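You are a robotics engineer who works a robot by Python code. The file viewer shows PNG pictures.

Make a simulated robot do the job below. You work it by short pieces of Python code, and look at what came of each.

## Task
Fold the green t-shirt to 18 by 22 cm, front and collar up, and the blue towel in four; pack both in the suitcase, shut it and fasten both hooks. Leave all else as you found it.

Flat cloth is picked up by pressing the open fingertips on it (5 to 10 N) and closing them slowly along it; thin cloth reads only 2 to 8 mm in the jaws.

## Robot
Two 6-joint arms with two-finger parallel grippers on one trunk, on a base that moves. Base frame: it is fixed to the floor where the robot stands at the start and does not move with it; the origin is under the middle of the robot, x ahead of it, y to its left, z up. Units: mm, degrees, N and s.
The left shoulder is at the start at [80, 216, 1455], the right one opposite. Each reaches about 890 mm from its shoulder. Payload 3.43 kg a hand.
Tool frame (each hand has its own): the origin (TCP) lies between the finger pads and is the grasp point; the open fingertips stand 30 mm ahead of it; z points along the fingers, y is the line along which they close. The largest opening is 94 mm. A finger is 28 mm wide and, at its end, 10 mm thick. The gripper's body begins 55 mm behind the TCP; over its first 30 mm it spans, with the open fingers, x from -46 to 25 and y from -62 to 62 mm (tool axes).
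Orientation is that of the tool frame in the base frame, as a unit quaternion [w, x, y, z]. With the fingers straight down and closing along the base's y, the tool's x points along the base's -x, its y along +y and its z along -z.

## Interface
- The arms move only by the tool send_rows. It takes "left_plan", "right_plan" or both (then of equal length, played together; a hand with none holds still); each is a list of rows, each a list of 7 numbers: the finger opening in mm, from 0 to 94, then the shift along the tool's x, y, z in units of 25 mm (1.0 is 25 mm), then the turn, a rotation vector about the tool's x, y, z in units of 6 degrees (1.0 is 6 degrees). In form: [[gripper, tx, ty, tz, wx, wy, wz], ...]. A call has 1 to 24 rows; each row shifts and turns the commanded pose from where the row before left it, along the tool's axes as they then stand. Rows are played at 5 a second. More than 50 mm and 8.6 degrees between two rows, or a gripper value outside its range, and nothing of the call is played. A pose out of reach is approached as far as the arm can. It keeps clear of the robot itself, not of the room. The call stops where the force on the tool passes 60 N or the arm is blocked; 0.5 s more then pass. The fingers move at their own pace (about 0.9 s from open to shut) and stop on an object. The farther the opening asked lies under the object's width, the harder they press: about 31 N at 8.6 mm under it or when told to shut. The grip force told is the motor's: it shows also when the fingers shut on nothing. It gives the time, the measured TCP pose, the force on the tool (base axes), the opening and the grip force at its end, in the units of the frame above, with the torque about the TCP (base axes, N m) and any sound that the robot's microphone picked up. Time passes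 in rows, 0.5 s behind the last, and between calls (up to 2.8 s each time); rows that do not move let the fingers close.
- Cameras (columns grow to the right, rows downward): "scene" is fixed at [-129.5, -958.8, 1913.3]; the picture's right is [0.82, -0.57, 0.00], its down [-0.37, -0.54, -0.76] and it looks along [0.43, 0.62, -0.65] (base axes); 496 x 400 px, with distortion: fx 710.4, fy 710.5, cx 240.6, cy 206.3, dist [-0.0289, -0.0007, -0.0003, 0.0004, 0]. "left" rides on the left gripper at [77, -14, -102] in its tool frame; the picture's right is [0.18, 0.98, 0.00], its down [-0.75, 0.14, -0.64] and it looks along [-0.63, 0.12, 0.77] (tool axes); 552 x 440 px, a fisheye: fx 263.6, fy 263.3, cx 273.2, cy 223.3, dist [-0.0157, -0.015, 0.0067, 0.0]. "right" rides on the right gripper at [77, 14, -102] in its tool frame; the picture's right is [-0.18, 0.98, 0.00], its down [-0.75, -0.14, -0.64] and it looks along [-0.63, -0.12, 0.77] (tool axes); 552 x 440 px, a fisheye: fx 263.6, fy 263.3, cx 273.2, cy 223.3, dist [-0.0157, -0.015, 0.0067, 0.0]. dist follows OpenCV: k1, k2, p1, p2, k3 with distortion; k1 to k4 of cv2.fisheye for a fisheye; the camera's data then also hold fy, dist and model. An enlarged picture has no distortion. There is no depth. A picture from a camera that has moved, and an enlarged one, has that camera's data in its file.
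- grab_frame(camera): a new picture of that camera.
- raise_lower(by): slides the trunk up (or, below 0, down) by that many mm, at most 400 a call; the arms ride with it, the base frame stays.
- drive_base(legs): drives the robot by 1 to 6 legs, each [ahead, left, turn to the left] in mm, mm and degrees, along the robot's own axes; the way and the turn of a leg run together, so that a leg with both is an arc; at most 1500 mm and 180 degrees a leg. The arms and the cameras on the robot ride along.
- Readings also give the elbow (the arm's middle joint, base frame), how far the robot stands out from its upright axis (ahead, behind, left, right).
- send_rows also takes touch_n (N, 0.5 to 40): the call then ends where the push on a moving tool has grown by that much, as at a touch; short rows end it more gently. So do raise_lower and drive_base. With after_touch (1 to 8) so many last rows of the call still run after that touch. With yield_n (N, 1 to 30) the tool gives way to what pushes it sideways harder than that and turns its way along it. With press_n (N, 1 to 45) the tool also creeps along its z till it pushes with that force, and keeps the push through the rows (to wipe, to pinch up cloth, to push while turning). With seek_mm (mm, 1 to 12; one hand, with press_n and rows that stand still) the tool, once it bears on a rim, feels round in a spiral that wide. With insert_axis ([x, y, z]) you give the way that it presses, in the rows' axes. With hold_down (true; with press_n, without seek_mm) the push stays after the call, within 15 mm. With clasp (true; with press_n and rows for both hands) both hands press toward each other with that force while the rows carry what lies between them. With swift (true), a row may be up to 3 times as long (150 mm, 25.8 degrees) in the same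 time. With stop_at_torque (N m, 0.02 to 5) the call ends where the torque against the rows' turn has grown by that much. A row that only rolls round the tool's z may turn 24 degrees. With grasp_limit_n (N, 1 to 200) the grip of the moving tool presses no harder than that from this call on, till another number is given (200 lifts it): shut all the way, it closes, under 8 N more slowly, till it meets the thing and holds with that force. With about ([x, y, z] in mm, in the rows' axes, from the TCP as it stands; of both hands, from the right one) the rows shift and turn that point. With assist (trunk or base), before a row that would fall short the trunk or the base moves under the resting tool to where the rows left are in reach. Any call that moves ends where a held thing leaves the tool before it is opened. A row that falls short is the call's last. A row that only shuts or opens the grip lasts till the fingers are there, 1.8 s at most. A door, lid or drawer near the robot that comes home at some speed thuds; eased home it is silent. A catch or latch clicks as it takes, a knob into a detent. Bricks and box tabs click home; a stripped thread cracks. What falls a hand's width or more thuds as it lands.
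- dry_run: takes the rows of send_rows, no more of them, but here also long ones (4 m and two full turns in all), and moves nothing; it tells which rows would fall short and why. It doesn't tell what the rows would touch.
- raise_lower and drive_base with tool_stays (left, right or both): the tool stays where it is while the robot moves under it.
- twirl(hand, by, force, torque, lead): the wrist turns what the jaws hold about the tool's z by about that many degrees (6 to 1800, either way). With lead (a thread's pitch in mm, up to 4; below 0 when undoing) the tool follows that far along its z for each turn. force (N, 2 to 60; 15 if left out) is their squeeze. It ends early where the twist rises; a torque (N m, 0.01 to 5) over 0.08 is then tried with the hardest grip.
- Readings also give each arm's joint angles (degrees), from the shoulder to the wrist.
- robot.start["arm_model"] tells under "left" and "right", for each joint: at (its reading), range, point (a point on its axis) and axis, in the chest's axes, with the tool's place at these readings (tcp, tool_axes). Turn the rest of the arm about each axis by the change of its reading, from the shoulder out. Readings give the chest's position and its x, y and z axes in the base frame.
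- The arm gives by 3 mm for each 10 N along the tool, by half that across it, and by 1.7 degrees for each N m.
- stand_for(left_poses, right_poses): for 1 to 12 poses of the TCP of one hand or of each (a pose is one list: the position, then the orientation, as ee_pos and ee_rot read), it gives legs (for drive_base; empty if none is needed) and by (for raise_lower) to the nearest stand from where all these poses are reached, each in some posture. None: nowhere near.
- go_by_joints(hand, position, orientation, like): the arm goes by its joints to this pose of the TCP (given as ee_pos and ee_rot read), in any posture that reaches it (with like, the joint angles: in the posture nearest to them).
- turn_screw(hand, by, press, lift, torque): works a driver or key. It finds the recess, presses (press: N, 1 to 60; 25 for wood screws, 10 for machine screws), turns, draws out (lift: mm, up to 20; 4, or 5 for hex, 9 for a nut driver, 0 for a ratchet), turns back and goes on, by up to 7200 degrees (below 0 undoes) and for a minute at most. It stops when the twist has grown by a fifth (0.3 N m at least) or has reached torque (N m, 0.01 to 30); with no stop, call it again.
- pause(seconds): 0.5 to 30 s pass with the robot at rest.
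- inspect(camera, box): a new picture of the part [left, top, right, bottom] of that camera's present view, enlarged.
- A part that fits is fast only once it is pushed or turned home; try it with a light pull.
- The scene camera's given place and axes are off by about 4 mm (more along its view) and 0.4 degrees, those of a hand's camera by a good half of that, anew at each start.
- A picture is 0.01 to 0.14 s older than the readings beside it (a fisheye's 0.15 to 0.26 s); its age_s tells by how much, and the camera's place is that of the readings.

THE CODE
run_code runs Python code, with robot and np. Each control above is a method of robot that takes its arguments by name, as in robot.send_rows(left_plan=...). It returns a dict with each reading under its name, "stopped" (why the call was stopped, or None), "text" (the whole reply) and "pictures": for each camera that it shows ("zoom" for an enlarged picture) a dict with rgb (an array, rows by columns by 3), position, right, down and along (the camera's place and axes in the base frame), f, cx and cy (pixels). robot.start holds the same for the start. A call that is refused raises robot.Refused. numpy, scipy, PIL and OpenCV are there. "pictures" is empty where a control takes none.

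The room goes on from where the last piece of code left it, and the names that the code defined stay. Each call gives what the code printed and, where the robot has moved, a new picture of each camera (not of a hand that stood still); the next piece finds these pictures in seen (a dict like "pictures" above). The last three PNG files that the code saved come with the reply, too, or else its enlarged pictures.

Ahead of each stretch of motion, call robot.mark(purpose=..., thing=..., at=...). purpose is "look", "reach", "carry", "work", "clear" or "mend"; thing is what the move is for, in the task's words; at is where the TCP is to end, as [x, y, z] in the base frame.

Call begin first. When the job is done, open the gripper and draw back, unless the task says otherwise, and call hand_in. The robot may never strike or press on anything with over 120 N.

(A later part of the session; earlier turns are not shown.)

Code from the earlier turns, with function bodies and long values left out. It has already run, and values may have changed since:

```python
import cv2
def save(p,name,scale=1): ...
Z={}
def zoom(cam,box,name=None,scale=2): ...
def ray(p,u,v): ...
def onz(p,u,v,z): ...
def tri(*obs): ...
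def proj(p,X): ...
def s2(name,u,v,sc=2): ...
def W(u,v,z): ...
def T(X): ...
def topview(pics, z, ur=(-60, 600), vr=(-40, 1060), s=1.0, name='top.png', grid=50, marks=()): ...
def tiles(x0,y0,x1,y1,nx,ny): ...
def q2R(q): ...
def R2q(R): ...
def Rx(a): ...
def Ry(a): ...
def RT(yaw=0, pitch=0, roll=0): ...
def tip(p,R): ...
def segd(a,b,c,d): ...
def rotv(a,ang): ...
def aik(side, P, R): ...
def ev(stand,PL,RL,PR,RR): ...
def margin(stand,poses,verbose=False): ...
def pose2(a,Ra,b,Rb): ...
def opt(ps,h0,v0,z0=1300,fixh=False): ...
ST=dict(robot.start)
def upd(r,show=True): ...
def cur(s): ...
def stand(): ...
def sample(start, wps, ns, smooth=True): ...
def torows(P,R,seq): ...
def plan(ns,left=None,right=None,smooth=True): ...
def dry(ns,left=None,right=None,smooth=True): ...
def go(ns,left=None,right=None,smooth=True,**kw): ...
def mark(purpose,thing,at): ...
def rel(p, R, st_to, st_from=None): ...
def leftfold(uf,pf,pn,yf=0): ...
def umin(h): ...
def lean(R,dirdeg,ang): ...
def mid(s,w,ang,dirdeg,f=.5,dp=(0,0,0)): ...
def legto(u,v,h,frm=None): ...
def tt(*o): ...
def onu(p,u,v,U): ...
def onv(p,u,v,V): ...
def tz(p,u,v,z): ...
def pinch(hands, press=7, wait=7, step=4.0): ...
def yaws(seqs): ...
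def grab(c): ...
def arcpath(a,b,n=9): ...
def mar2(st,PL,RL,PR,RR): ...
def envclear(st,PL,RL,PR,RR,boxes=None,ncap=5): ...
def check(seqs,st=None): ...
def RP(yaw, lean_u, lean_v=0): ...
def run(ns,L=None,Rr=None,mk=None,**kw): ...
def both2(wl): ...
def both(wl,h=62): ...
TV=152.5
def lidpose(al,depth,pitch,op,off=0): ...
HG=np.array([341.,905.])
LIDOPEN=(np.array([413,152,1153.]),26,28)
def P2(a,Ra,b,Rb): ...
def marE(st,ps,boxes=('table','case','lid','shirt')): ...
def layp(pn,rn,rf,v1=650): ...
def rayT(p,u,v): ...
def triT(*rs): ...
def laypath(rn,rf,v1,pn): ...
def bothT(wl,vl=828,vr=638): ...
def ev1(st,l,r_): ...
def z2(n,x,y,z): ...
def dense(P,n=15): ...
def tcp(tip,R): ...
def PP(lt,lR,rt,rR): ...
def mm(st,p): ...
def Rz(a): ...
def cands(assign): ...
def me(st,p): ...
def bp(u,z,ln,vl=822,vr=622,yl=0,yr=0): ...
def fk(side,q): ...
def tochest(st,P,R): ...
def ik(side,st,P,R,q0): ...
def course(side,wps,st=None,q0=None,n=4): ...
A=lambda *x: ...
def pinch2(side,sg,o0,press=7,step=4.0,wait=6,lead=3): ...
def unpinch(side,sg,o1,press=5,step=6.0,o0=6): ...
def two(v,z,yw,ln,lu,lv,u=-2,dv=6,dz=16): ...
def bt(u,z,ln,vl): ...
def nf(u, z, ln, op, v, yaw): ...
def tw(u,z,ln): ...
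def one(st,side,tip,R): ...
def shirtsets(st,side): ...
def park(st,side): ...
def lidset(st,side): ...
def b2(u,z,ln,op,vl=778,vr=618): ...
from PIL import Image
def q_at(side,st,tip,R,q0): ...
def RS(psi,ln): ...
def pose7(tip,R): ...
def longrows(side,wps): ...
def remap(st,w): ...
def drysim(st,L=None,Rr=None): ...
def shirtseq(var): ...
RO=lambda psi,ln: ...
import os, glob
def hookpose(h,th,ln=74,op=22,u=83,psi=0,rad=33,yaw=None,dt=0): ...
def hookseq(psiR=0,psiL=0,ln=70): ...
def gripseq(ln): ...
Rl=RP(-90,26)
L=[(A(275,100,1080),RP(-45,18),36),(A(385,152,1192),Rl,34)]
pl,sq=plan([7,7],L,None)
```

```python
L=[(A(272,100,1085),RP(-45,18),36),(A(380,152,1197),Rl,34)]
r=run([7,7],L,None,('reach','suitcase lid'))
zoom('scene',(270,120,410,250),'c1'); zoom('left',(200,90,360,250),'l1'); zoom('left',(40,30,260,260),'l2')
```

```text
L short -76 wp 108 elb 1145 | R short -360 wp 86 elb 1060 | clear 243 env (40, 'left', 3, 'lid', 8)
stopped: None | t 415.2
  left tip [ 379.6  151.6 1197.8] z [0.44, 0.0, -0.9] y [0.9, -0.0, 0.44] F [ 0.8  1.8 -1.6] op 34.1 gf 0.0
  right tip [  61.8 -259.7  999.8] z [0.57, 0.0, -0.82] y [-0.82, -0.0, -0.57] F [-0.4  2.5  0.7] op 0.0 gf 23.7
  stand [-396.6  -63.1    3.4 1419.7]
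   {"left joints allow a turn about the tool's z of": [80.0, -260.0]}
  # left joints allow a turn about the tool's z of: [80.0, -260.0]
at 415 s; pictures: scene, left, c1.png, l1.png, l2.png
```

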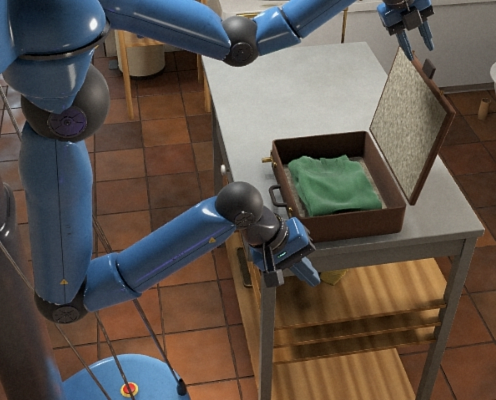

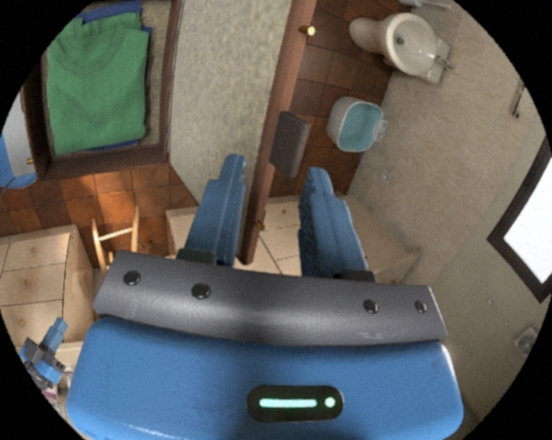

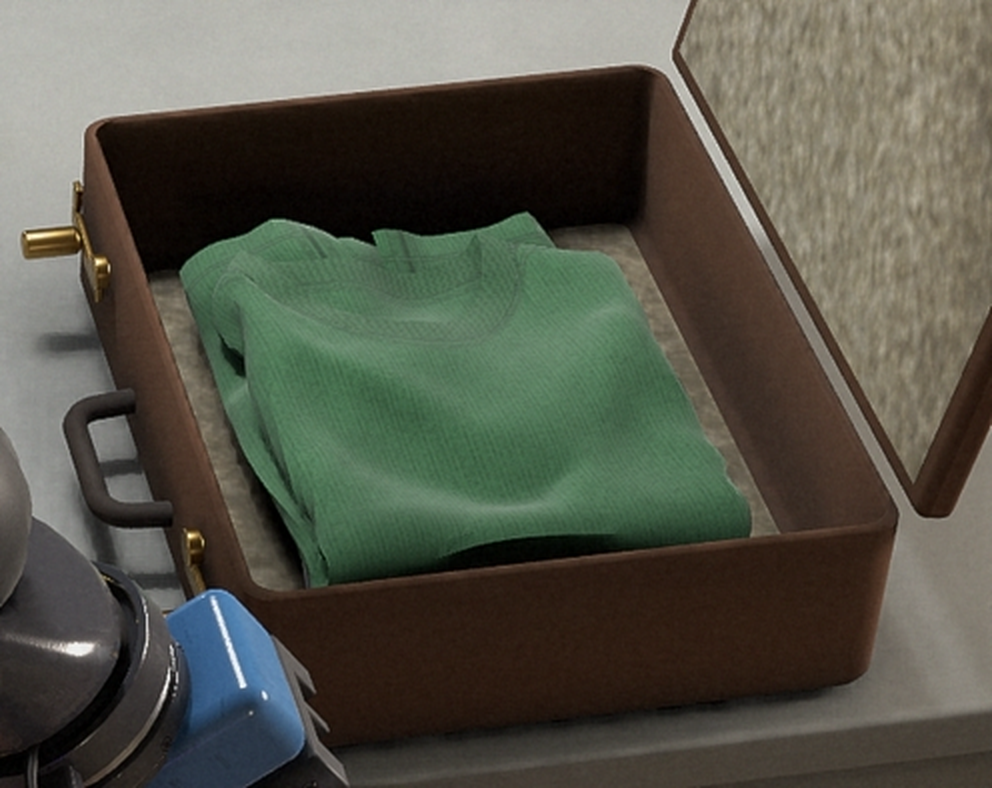

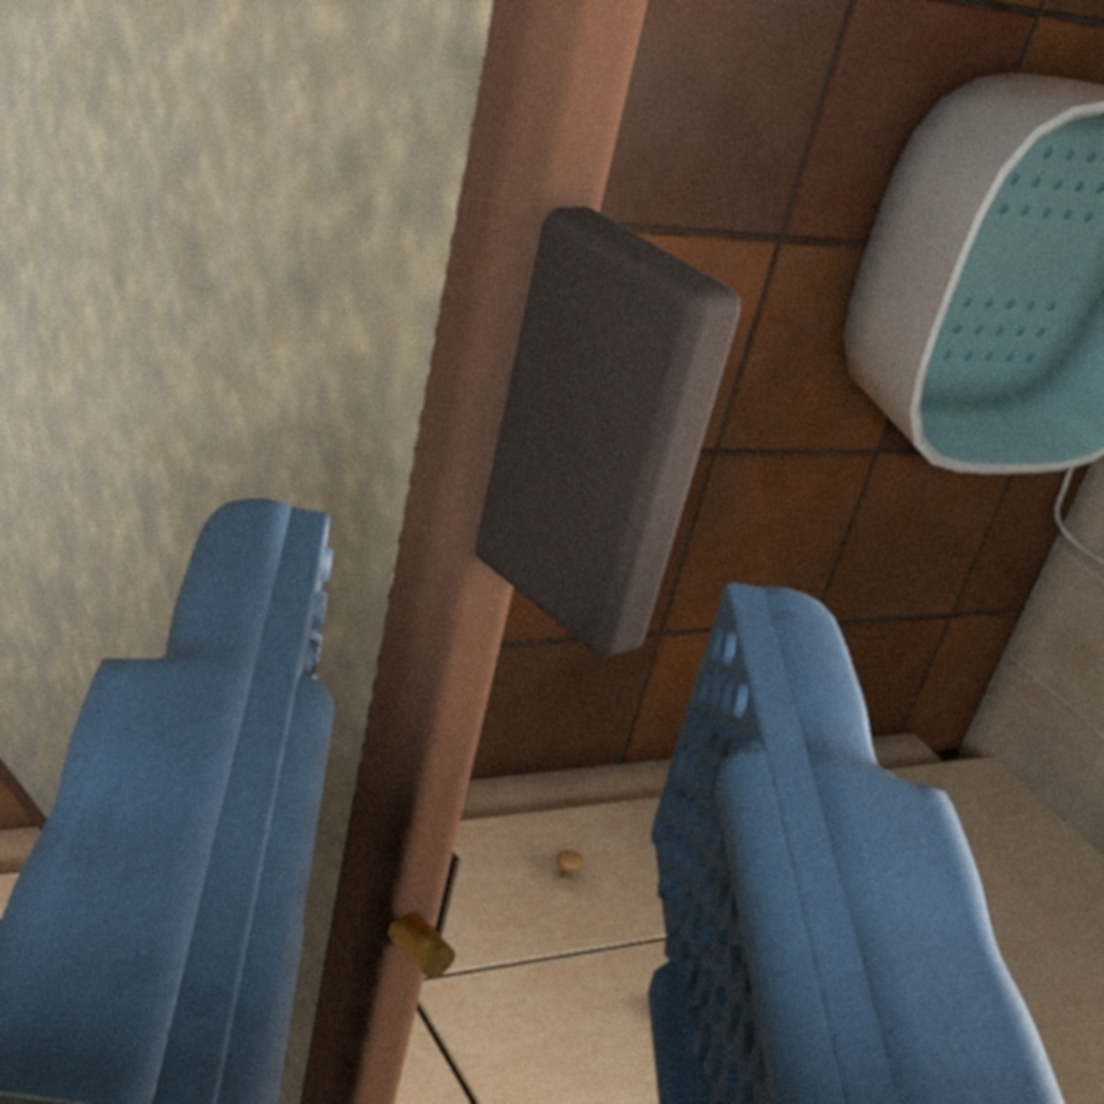

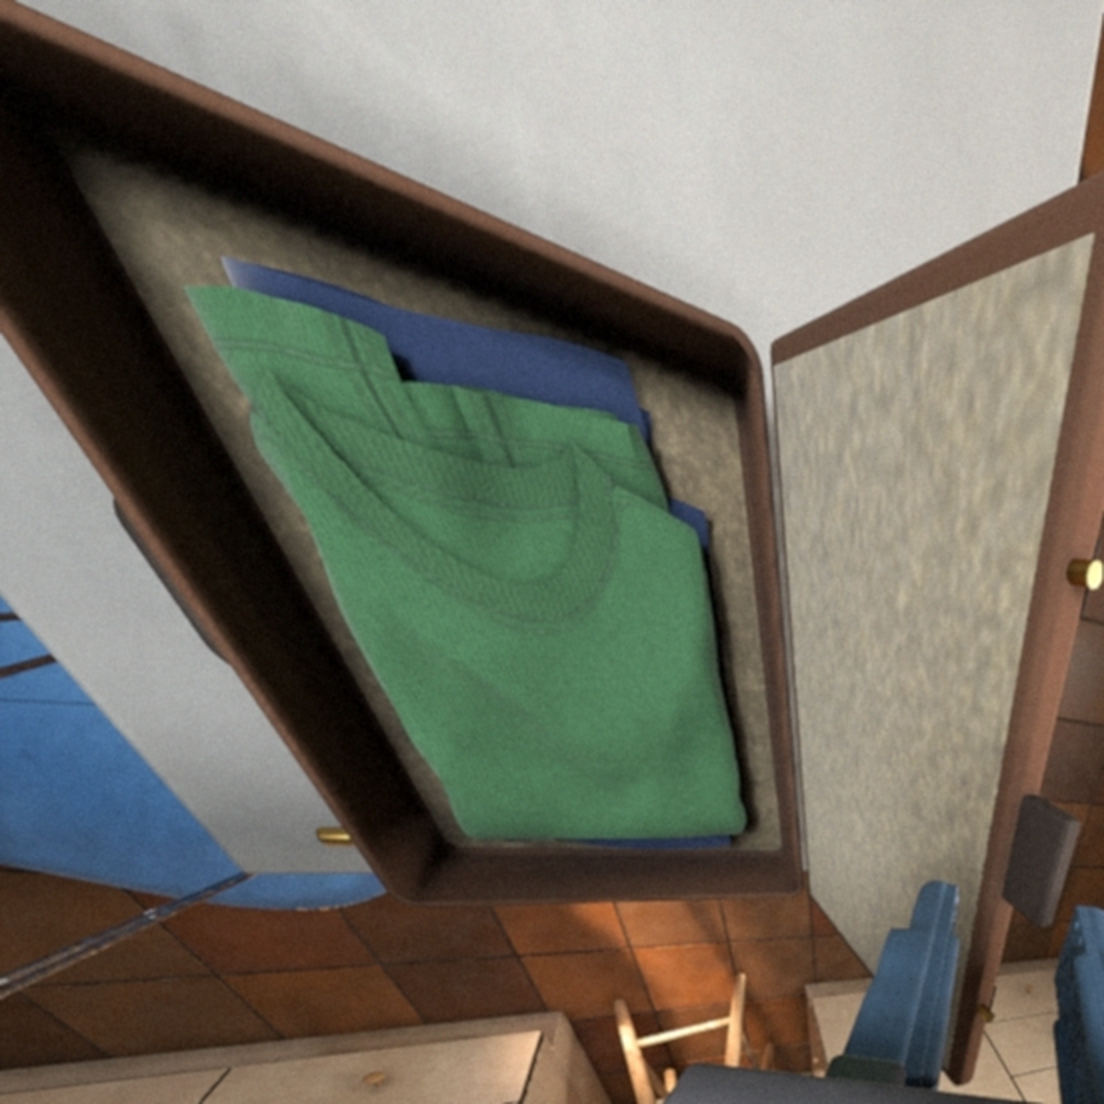

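```python
Z['shtop']=Z['l2']
raw=topview([Z['l2']],865,ur=(90,350),vr=(0,310),s=2.6,name='/tmp/tv.png',grid=25)
g=raw.astype(int); m=((g[...,1]>g[...,0]+20)&(g[...,1]>g[...,2]+15)).astype(np.uint8)
m=cv2.morphologyEx(m,cv2.MORPH_OPEN,np.ones((3,3),np.uint8))
c=max(cv2.findContours(m,cv2.RETR_EXTERNAL,cv2.CHAIN_APPROX_NONE)[0],key=cv2.contourArea)
(cx,cy),(a,b),an=cv2.minAreaRect(c); print('rect',a/2.6,b/2.6,an,'fill',cv2.contourArea(c)/a/b)
print('tab',tt(s2('l1',715,293),s2('t1',466,236)),tt(s2('l1',625,652),s2('t1',540,330)),tt(s2('l1',437,962),s2('t1',615,548)))
for p,q in [((187,287),(180,272)),((628,424),(527,213)),((466,835),(318,585)),((745,825),(750,525)),((578,447),(480,236)),((385,335),(272,220))]:
    print(tt(s2('l2',*p),s2('c1',*q)))
```

```text
rect 227.99159123347354 172.80806321364182 0.3547680675983429 fill 0.9254351478890868
tab (array([ 407.6,  178.3, 1169.3]), [4.4, 4.4]) (array([ 407.7,  135.7, 1170.1]), [4.4, 4.4]) (array([ 401.6,   72.6, 1154.3]), [3.5, 3.5])
(array([137. , 270.5, 845.6]), [2.6, 2.6])
(array([284.2, 270.8, 857.7]), [4.1, 4.1])
(array([138.9,  48.8, 868.6]), [2.6, 2.6])
(array([308. ,  58.2, 866.5]), [3.4, 3.4])
(array([259.5, 256. , 859.8]), [3.7, 3.7])
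(array([187.4, 279.2, 854.8]), [13.3, 13.3])
at 415 s; pictures: tv.png
```

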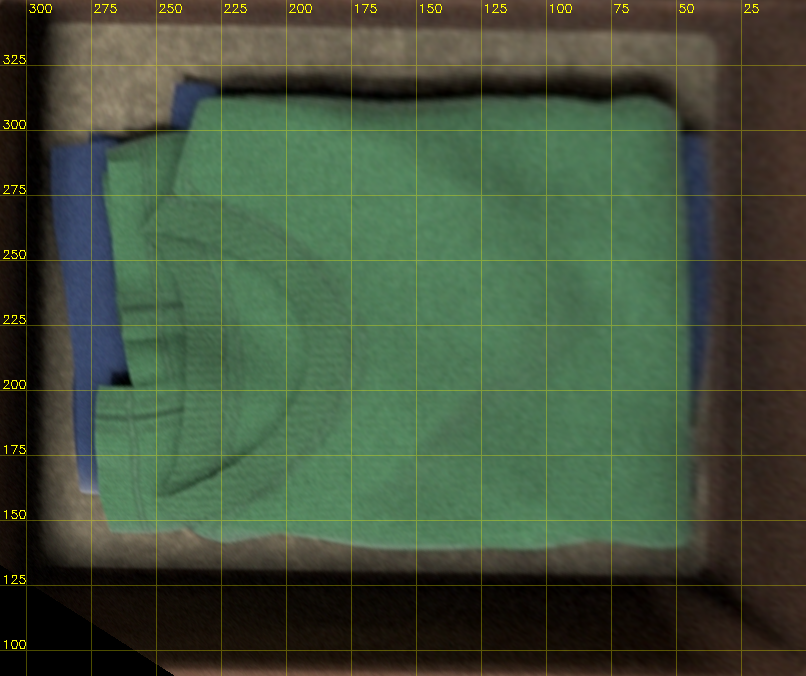

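```python
for p,V in [((715,293),174.5),((625,652),131),((572,212),174.5),((437,962),70)]:
    o=s2('l1',*p); X=onv(*o,V); print(X.round(1),'r',np.hypot(X[0]-341,X[2]-905).round(1),[tz(*o,z).round(1) for z in (X[2]-4,X[2]+4)])
```

```text
[ 418.7  174.5 1161.7] r 268.2 [array([ 421.7,  173.1, 1157.7]), array([ 415.8,  175.9, 1165.7])]
[ 416.4  131.  1165.9] r 271.6 [array([ 419.4,  128.3, 1161.9]), array([ 413.4,  133.7, 1169.9])]
[ 413.8  174.5 1136.2] r 242.4 [array([ 416.3,  173.3, 1132.2]), array([ 411.4,  175.7, 1140.2])]
[ 406.    70.  1153.8] r 257.2 [array([ 408.5,   66. , 1149.8]), array([ 403.5,   74. , 1157.8])]
at 415 s; pictures: none, as the robot has not moved
```

```python
def lp(al,d,p,op,off=0): return (A(*lidpose(al,d,p,op,off)[0]),RP(-90,p),op)
r=run([2,3],[(A(403,152.5,1178),Rl,34),lp(105,84,26,34)],None,('reach','suitcase lid'))
if r and not r['stopped'] and np.linalg.norm(ST['left_force'])<8:
    L=[lp(96,85,27,29),lp(86,86,31,25),lp(74,87,37,23),lp(62,88,43,22),lp(50,89,48,22)]
    r=run([3,2,2,2,3],L,None,('work','suitcase lid'))
zoom('scene',(240,20,460,250),'c1'); zoom('left',(180,90,380,290),'l1')
```

```text
L short -40 wp 95 elb 1265 | R short -359 wp 86 elb 1060 | clear 307 env (23, 'left', 3, 'lid', 5)
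stopped: None | t 416.6
  left tip [ 414.4  152.2 1150.8] z [0.44, 0.0, -0.9] y [0.9, 0.0, 0.44] F [ 1.4  0.5 -0.4] op 34.1 gf 0.1
  right tip [  61.7 -259.9 1000. ] z [0.57, 0.0, -0.82] y [-0.82, -0.0, -0.57] F [-0.5  2.3  0.7] op 0.0 gf 23.5
  stand [-396.6  -63.1    3.4 1419.8]
   {"left joints allow a turn about the tool's z of": [80.0, -260.0]}
  # left joints allow a turn about the tool's z of: [80.0, -260.0]
L short -52 wp 100 elb 1066 | R short -360 wp 86 elb 1060 | clear 305 env (27, 'left', 3, 'lid', 1)
stopped: None | t 420.0
  left tip [ 185.3  152.5 1103.8] z [0.74, 0.0, -0.67] y [0.67, 0.0, 0.74] F [ 0.8  0.2 -1.5] op 22.6 gf 0.9
  right tip [  61.4 -259.7 1000.1] z [0.57, 0.0, -0.82] y [-0.82, -0.0, -0.57] F [-0.3  2.   1.7] op 0.0 gf 22.8
  stand [-396.6  -63.1    3.5 1419.7]
   {"left joints allow a turn about the tool's z of": [80.0, -260.0]}
  # left joints allow a turn about the tool's z of: [80.0, -260.0]
at 420 s; pictures: scene, left, c1.png, l1.png
```

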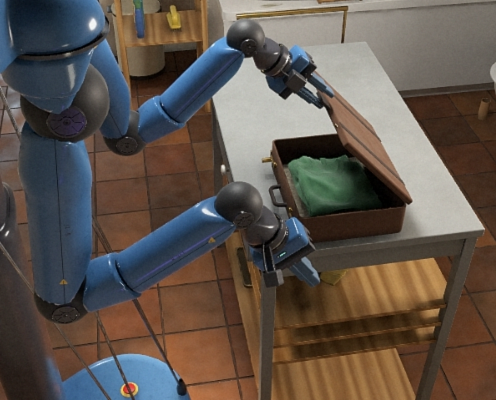

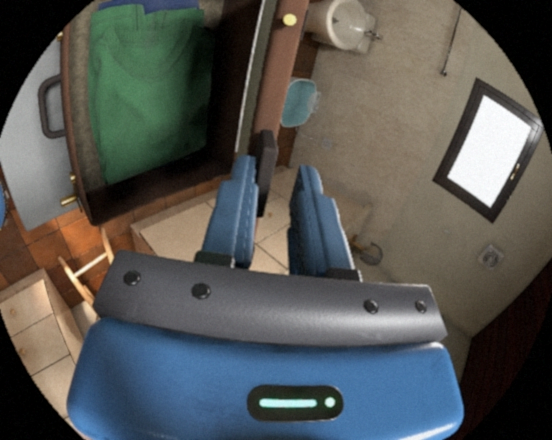

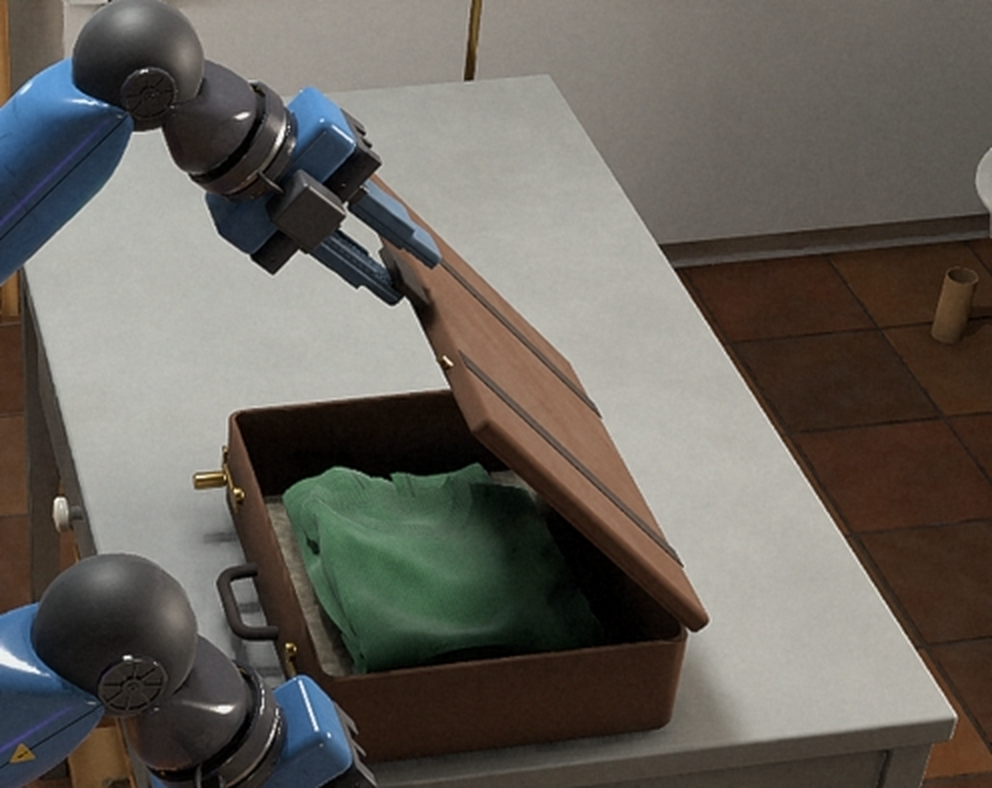

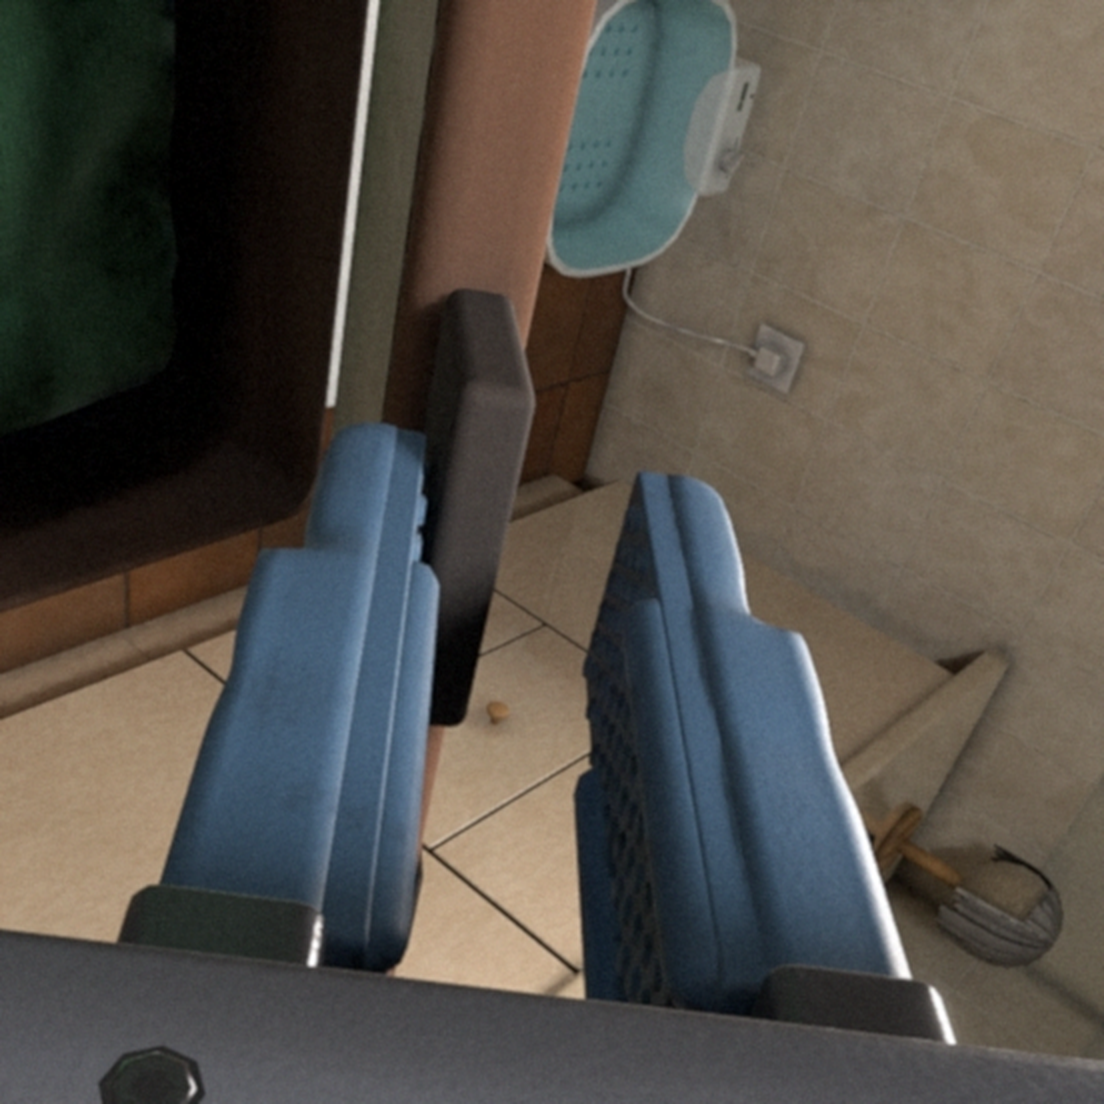

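```python
L=[lp(38,89,53,22),lp(26,89,58,22),lp(15,89,61,22),lp(6,89,63,23),lp(1.8,89,63,24),lp(0,89,63,24,-1.0)]
course('left',L)
r=run([3,2,2,3,3,3],L,None,('work','suitcase lid'))
zoom('scene',(240,110,420,260),'c1'); zoom('left',(160,20,400,260),'l1')
```

```text
left [ 147.  152. 1066.] [ -4.  -5. 130.  -1. -72. -89.] 
   left [ 118.  152. 1022.] [ -5. -15. 127.  -1. -54. -89.] 
   left [100. 152. 977.] [ -5. -21. 122.  -2. -40. -88.] 
   left [ 91. 152. 939.] [ -5. -23. 115.  -2. -29. -88.] 
   left [ 89. 152. 920.] [ -5. -23. 111.  -2. -26. -87.] 
   left [ 89. 152. 912.] [ -5. -23. 110.  -3. -24. -87.] 
L short -231 wp 83 elb 1055 | R short -360 wp 86 elb 1060 | clear 307 env (51, 'left', 2, 'case', 16)
stopped: None | t 424.1
  left tip [ 88.9 153.4 911.3] z [0.89, -0.0, -0.45] y [0.45, -0.01, 0.89] F [ 2.3 -0.   1. ] op 22.6 gf 0.1
  right tip [  61.5 -259.8 1000. ] z [0.57, 0.0, -0.82] y [-0.82, -0.0, -0.57] F [0.  1.9 1.9] op 0.0 gf 23.6
  stand [-396.6  -63.1    3.4 1419.7]
   {"left joints allow a turn about the tool's z of": [80.0, -260.0]}
  # left joints allow a turn about the tool's z of: [80.0, -260.0]
at 424 s; pictures: scene, left, c1.png, l1.png
```

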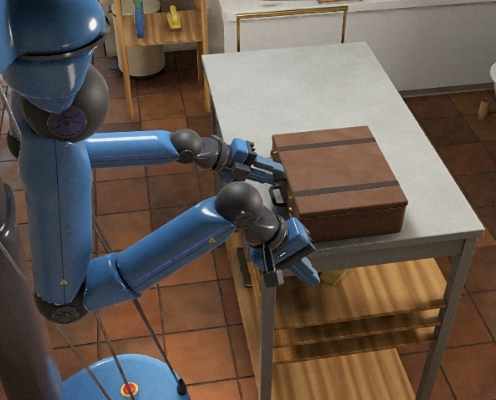

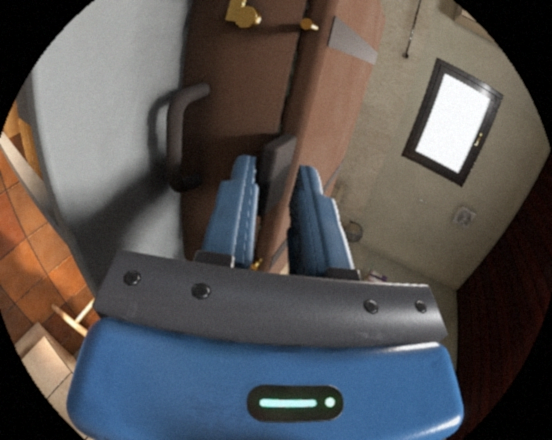

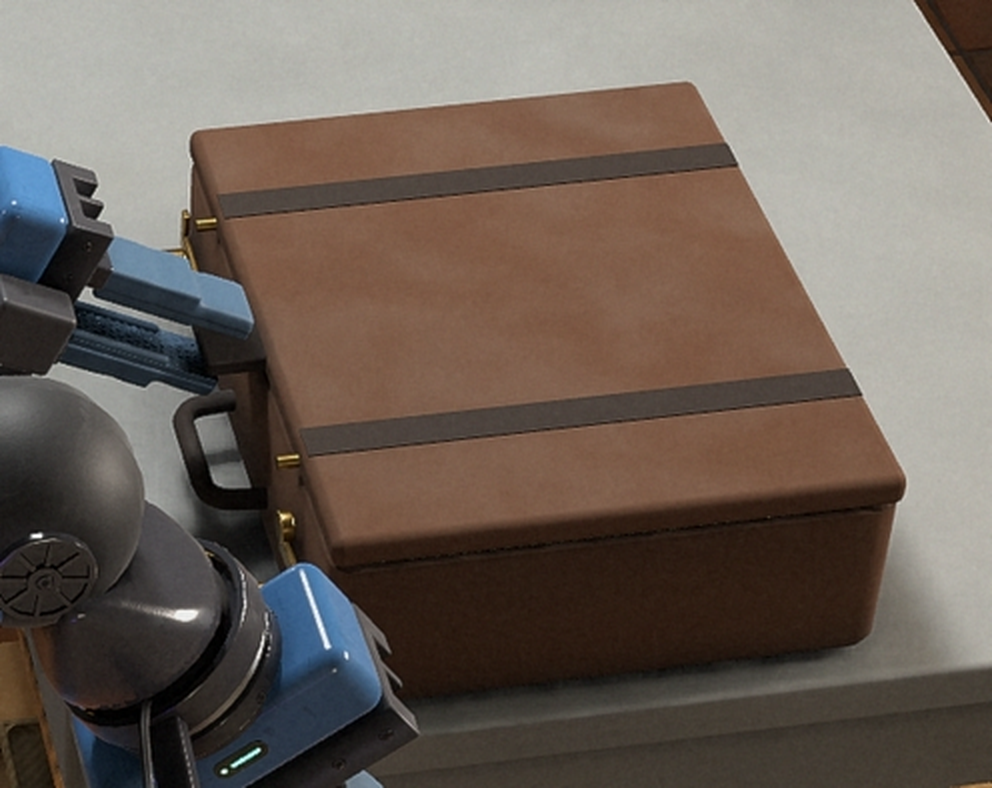

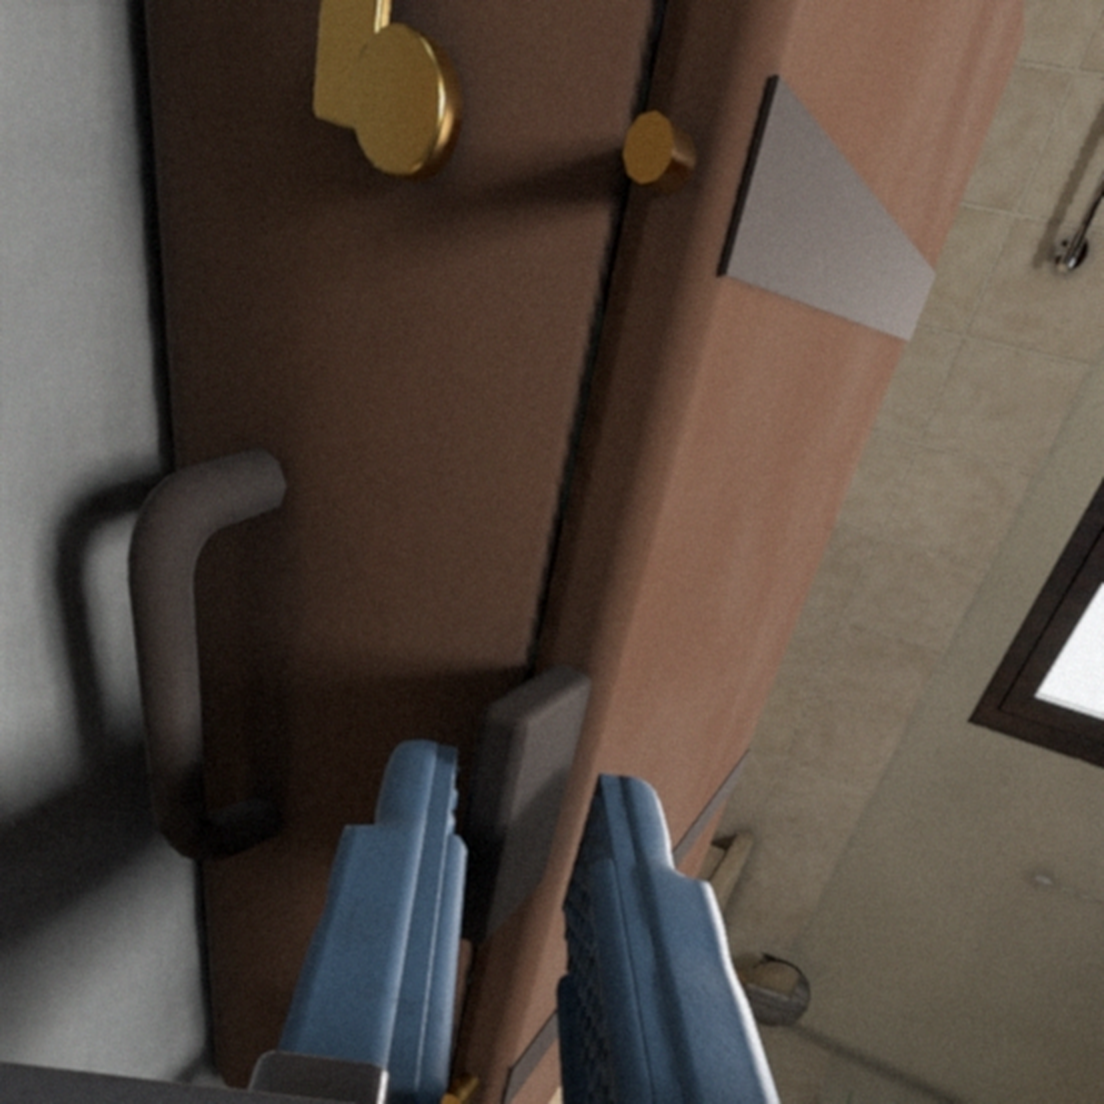

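```python
Z['lidl']=Z['l1']
print('L pivot',[onu(*s2('l1',400,100),U).round(1) for U in (89,92,95)])
print('L pin',[onu(*s2('l1',647,148),U).round(1) for U in (85,88,91)])
print('L pin root',[onu(*s2('l1',675,158),U).round(1) for U in (96,99)])
print('L pin tri',tt(s2('l1',647,148),s2('c1',197,225)))
print('R pivot',[onu(*s2('hkR',660,943),U).round(1) for U in (89,92,95)])
print('R knob end',[onu(*s2('hkR',755,540),U).round(1) for U in (68,71,74)])
print('R knob root',[onu(*s2('hkR',550,585),U).round(1) for U in (89,92,95)])
print('R barb',[onu(*s2('hkR',400,430),U).round(1) for U in (92,95)],[onu(*s2('hkR',472,405),U).round(1) for U in (92,95)])
print('L knob end',[onu(*s2('hkL',248,635),U).round(1) for U in (68,71,74)])
print('L knob root',[onu(*s2('hkL',490,678),U).round(1) for U in (89,92,95)])
print('knobs from above',[tz(*s2('shl',347,118),z).round(1) for z in (868,872)],[tz(*s2('shl',903,381),z).round(1) for z in (868,872)])
print('R knob tri',tt(s2('hkR',755,540),s2('shl',348,122)),'L knob tri',tt(s2('hkL',248,635),s2('shl',902,384)))
```

```text
L pivot [array([ 89. , 242.5, 876.7]), array([ 92. , 242.8, 874.7]), array([ 95. , 243.1, 872.7])]
L pin [array([ 85. , 242.1, 911.6]), array([ 88. , 242.4, 910.4]), array([ 91. , 242.6, 909.3])]
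L pin root [array([ 96. , 242.7, 911.1]), array([ 99., 243., 910.])]
L pin tri (array([ 89.8, 242.6, 909.9]), [0.2, 0.2])
R pivot [array([ 89. ,  67.3, 889.9]), array([ 92. ,  68.7, 881.6]), array([ 95. ,  70.2, 873.3])]
R knob end [array([ 68. ,  37.7, 885.2]), array([ 71. ,  37.8, 872.4]), array([ 74. ,  37.8, 859.6])]
R knob root [array([ 89. ,  37.4, 882.3]), array([ 92. ,  37.4, 873.6]), array([ 95. ,  37.4, 864.9])]
R barb [array([ 92. ,  25.2, 895.1]), array([ 95. ,  24.7, 887.4])] [array([ 92. ,  23.5, 876.1]), array([ 95. ,  22.9, 867.5])]
L knob end [array([ 68. , 283.5, 888.1]), array([ 71. , 278.7, 875.6]), array([ 74., 274., 863.])]
L knob root [array([ 89. , 282.5, 884.5]), array([ 92. , 279.2, 875.9]), array([ 95. , 276. , 867.4])]
knobs from above [array([ 71.8,  36.7, 868. ]), array([ 73.4,  36.4, 872. ])] [array([ 73.6, 272.5, 868. ]), array([ 75.2, 267.1, 872. ])]
R knob tri (array([ 72.1,  37.5, 867.5]), [0.3, 0.3]) L knob tri (array([ 73.4, 275.3, 866.3]), [0.2, 0.2])
at 424 s; pictures: none, as the robot has not moved
```

```python
PIV={'R':(69.3,875.5,-1),'L':(242.6,874.5,1)}; KR=33.3; KU=(72.5,92); KRAD=6.0
def knob(h,th):
    v0,z0,sg=PIV[h]; a=np.radians(th); return A(0,v0+sg*KR*np.cos(a),z0+KR*np.sin(a)), A(0,-sg*np.sin(a),np.cos(a))
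def pusher(h,th,R,umax=87.5,gap=0.):
    K,t=knob(h,th)
    box=np.array([[x,y,0] for x in(-12,12) for y in(-10,10)])@R.T
    ut=umax-box[:,0].max()
    ax=int(np.argmax(np.abs(R.T@t)[:2])); m=R[:,ax]*np.sign(R[:,ax]@t); d=(12,10)[ax]
    n=A(0,m[1],m[2]); n/=np.linalg.norm(n)
    # axis passes through the knob's line of push half way along the overlap
    mid=K+A((KU[0]+ut)/2,0,0); tip=mid+R[:,2]*(ut-mid[0])/R[0,2]
    ang=np.linspace(0,2*np.pi,48); C=np.array([K+A(u,KRAD*np.cos(b),KRAD*np.sin(b)) for u in np.linspace(*KU,14) for b in ang])
    s=0
    for _ in range(6):
        Q=C-(tip-s*n); sel=(Q@R[:,2])<0; s+=(d+gap-(Q[sel]@m).min())/(n@m)
    return (tip-s*n,R,0)
def HR(th,**k): return pusher('R',th,RP(np.interp(th,[-14,77],[-85,-22]),68),**k)
def HL(th,**k): return pusher('L',th,Rz(18)@RP(np.interp(th,[-14,77],[-12,-68]),66),**k)
bk=lambda w,d:(w[0]-d*A(1,0,0),w[1],w[2])
for f in (HR,HL):
    for th in (-14,10,35,60,77): w=f(th); print(th,w[0].round(1),'x',w[1][:,0].round(2).tolist(),'y',w[1][:,1].round(2).tolist())
seq=[(A(55,152,912),RP(-90,63),22),bk(HR(-14,gap=4),28),HR(-14,gap=4),HR(30),HR(77),bk(HR(77,gap=4),35),bk(HL(-14,gap=4),35),HL(-14,gap=4),HL(30),HL(77),bk(HL(77,gap=4),40)]
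course('left',seq,n=8)
PRS=(A(150,115,920),RP(90,18),0); course('right',[PRS])
print(robot.dry_run(left_plan=longrows('left',seq),right_plan=longrows('right',[(A(130,40,985),RP(90,25),0)]+[PRS]*(len(seq)-1)))['text'])
```

```text
-14 [ 83.4  35.2 846.4] x [-0.03, 1.0, -0.08] y [0.37, 0.09, 0.92]
10 [ 82.4  29.2 862.3] x [-0.14, 0.93, -0.34] y [0.35, 0.37, 0.86]
35 [ 81.8  30.3 879.3] x [-0.24, 0.78, -0.58] y [0.29, 0.63, 0.72]
60 [ 81.7  38.  893.4] x [-0.31, 0.56, -0.77] y [0.21, 0.83, 0.52]
77 [ 81.9  46.1 900.2] x [-0.35, 0.37, -0.86] y [0.14, 0.93, 0.35]
-14 [ 80.  277.9 843.5] x [-0.44, 0.07, -0.89] y [-0.22, 0.96, 0.19]
10 [ 80.7 284.7 857.9] x [-0.48, 0.32, -0.82] y [-0.1, 0.91, 0.41]
35 [ 81.3 285.3 874.2] x [-0.49, 0.55, -0.68] y [0.03, 0.79, 0.61]
60 [ 80.3 278.5 889.5] x [-0.47, 0.73, -0.49] y [0.16, 0.62, 0.77]
77 [ 79.9 270.8 897.2] x [-0.43, 0.83, -0.34] y [0.24, 0.47, 0.85]
   left [ 55. 152. 912.] [ -5. -28. 113.  -4. -22. -86.] 
   left [ 55.  35. 842.] [-40. -19.  91. -78. -34.   5.] 
   left [ 83.  35. 842.] [-35. -16.  88. -76. -30.   2.] 
   left [ 82.  30. 876.] [-37. -17.  96. -67. -34.  22.] 
   left [ 82.  46. 900.] [-33. -20. 102. -60. -32.  46.] 
   left [ 47.  42. 899.] [-39. -24. 105. -65. -37.  53.] 
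   left [ 45. 278. 839.] [ 15. -23.  94.  -1.  -5. -11.] 
   left [ 80. 278. 839.] [ 12. -18.  91. -22.  -7.  11.] 
   left [ 82. 286. 871.] [ 13. -20.  98.  -5. -12. -34.] 
   left [ 80. 271. 897.] [ 10. -22. 104. -15. -17. -51.] 
   left [ 40. 275. 896.] [ 14. -27. 108.  -2. -14. -66.] 
   right [150. 115. 920.] [-42.  32.  66. -13. -86. -45.] 
every row is in reach
at 424 s; pictures: scene
```

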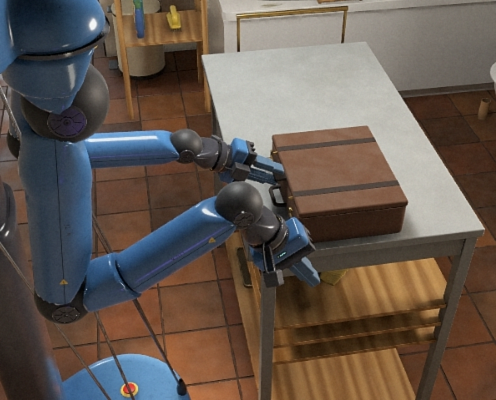

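```python
def HL(th,**k): return pusher('L',th,Rz(16)@RP(np.interp(th,[-14,77],[-12,-68]),np.interp(th,[-14,77],[58,62])),**k)
def low(w): return (w[0]+np.array([[x,y,0] for x in(-12,12) for y in(-10,10)])@w[1].T)[:,2].min().round(1)
print(low(HL(-14,gap=3)),low(HR(-14,gap=3)))
L=[(A(56,150,912),RP(-90,63),22),(A(46,95,888),RP(-88,65),8),bk(HR(-14,gap=3),28)]
Rr=[(A(78,-170,1002),RP(90,32),0),(A(125,20,985),RP(90,24),0),(A(150,115,932),RP(90,18),0)]
r=run([3,5,4],L,Rr,('reach','hooks'))
zoom('scene',(230,140,380,260),'c1'); zoom('left',(170,50,370,250),'l1'); zoom('right',(200,40,480,280),'r1')
```

```text
826.3 832.9
L short -154 wp 34 elb 1065 | R short -79 wp 99 elb 1055 | clear 65 env (26, 'left', 3, 'table', 12)
stopped: None | t 427.6
  left tip [ 55.4  34.2 843.9] z [0.93, -0.0, -0.37] y [0.37, 0.09, 0.92] F [2.3 0.1 1.7] op 0.0 gf 24.0
  right tip [150.6 113.8 932. ] z [0.31, -0.0, -0.95] y [-0.95, 0.0, -0.31] F [-1.8  2.8  1.7] op 0.0 gf 24.1
  stand [-396.6  -63.1    3.4 1419.7]
   {"left joints allow a turn about the tool's z of": [170.0, -160.0], "right joints allow a turn about the tool's z of": [210.0, -120.0]}
  # left joints allow a turn about the tool's z of: [170.0, -160.0]
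  # right joints allow a turn about the tool's z of: [210.0, -120.0]
at 428 s; pictures: scene, right, left, c1.png, l1.png, r1.png
```

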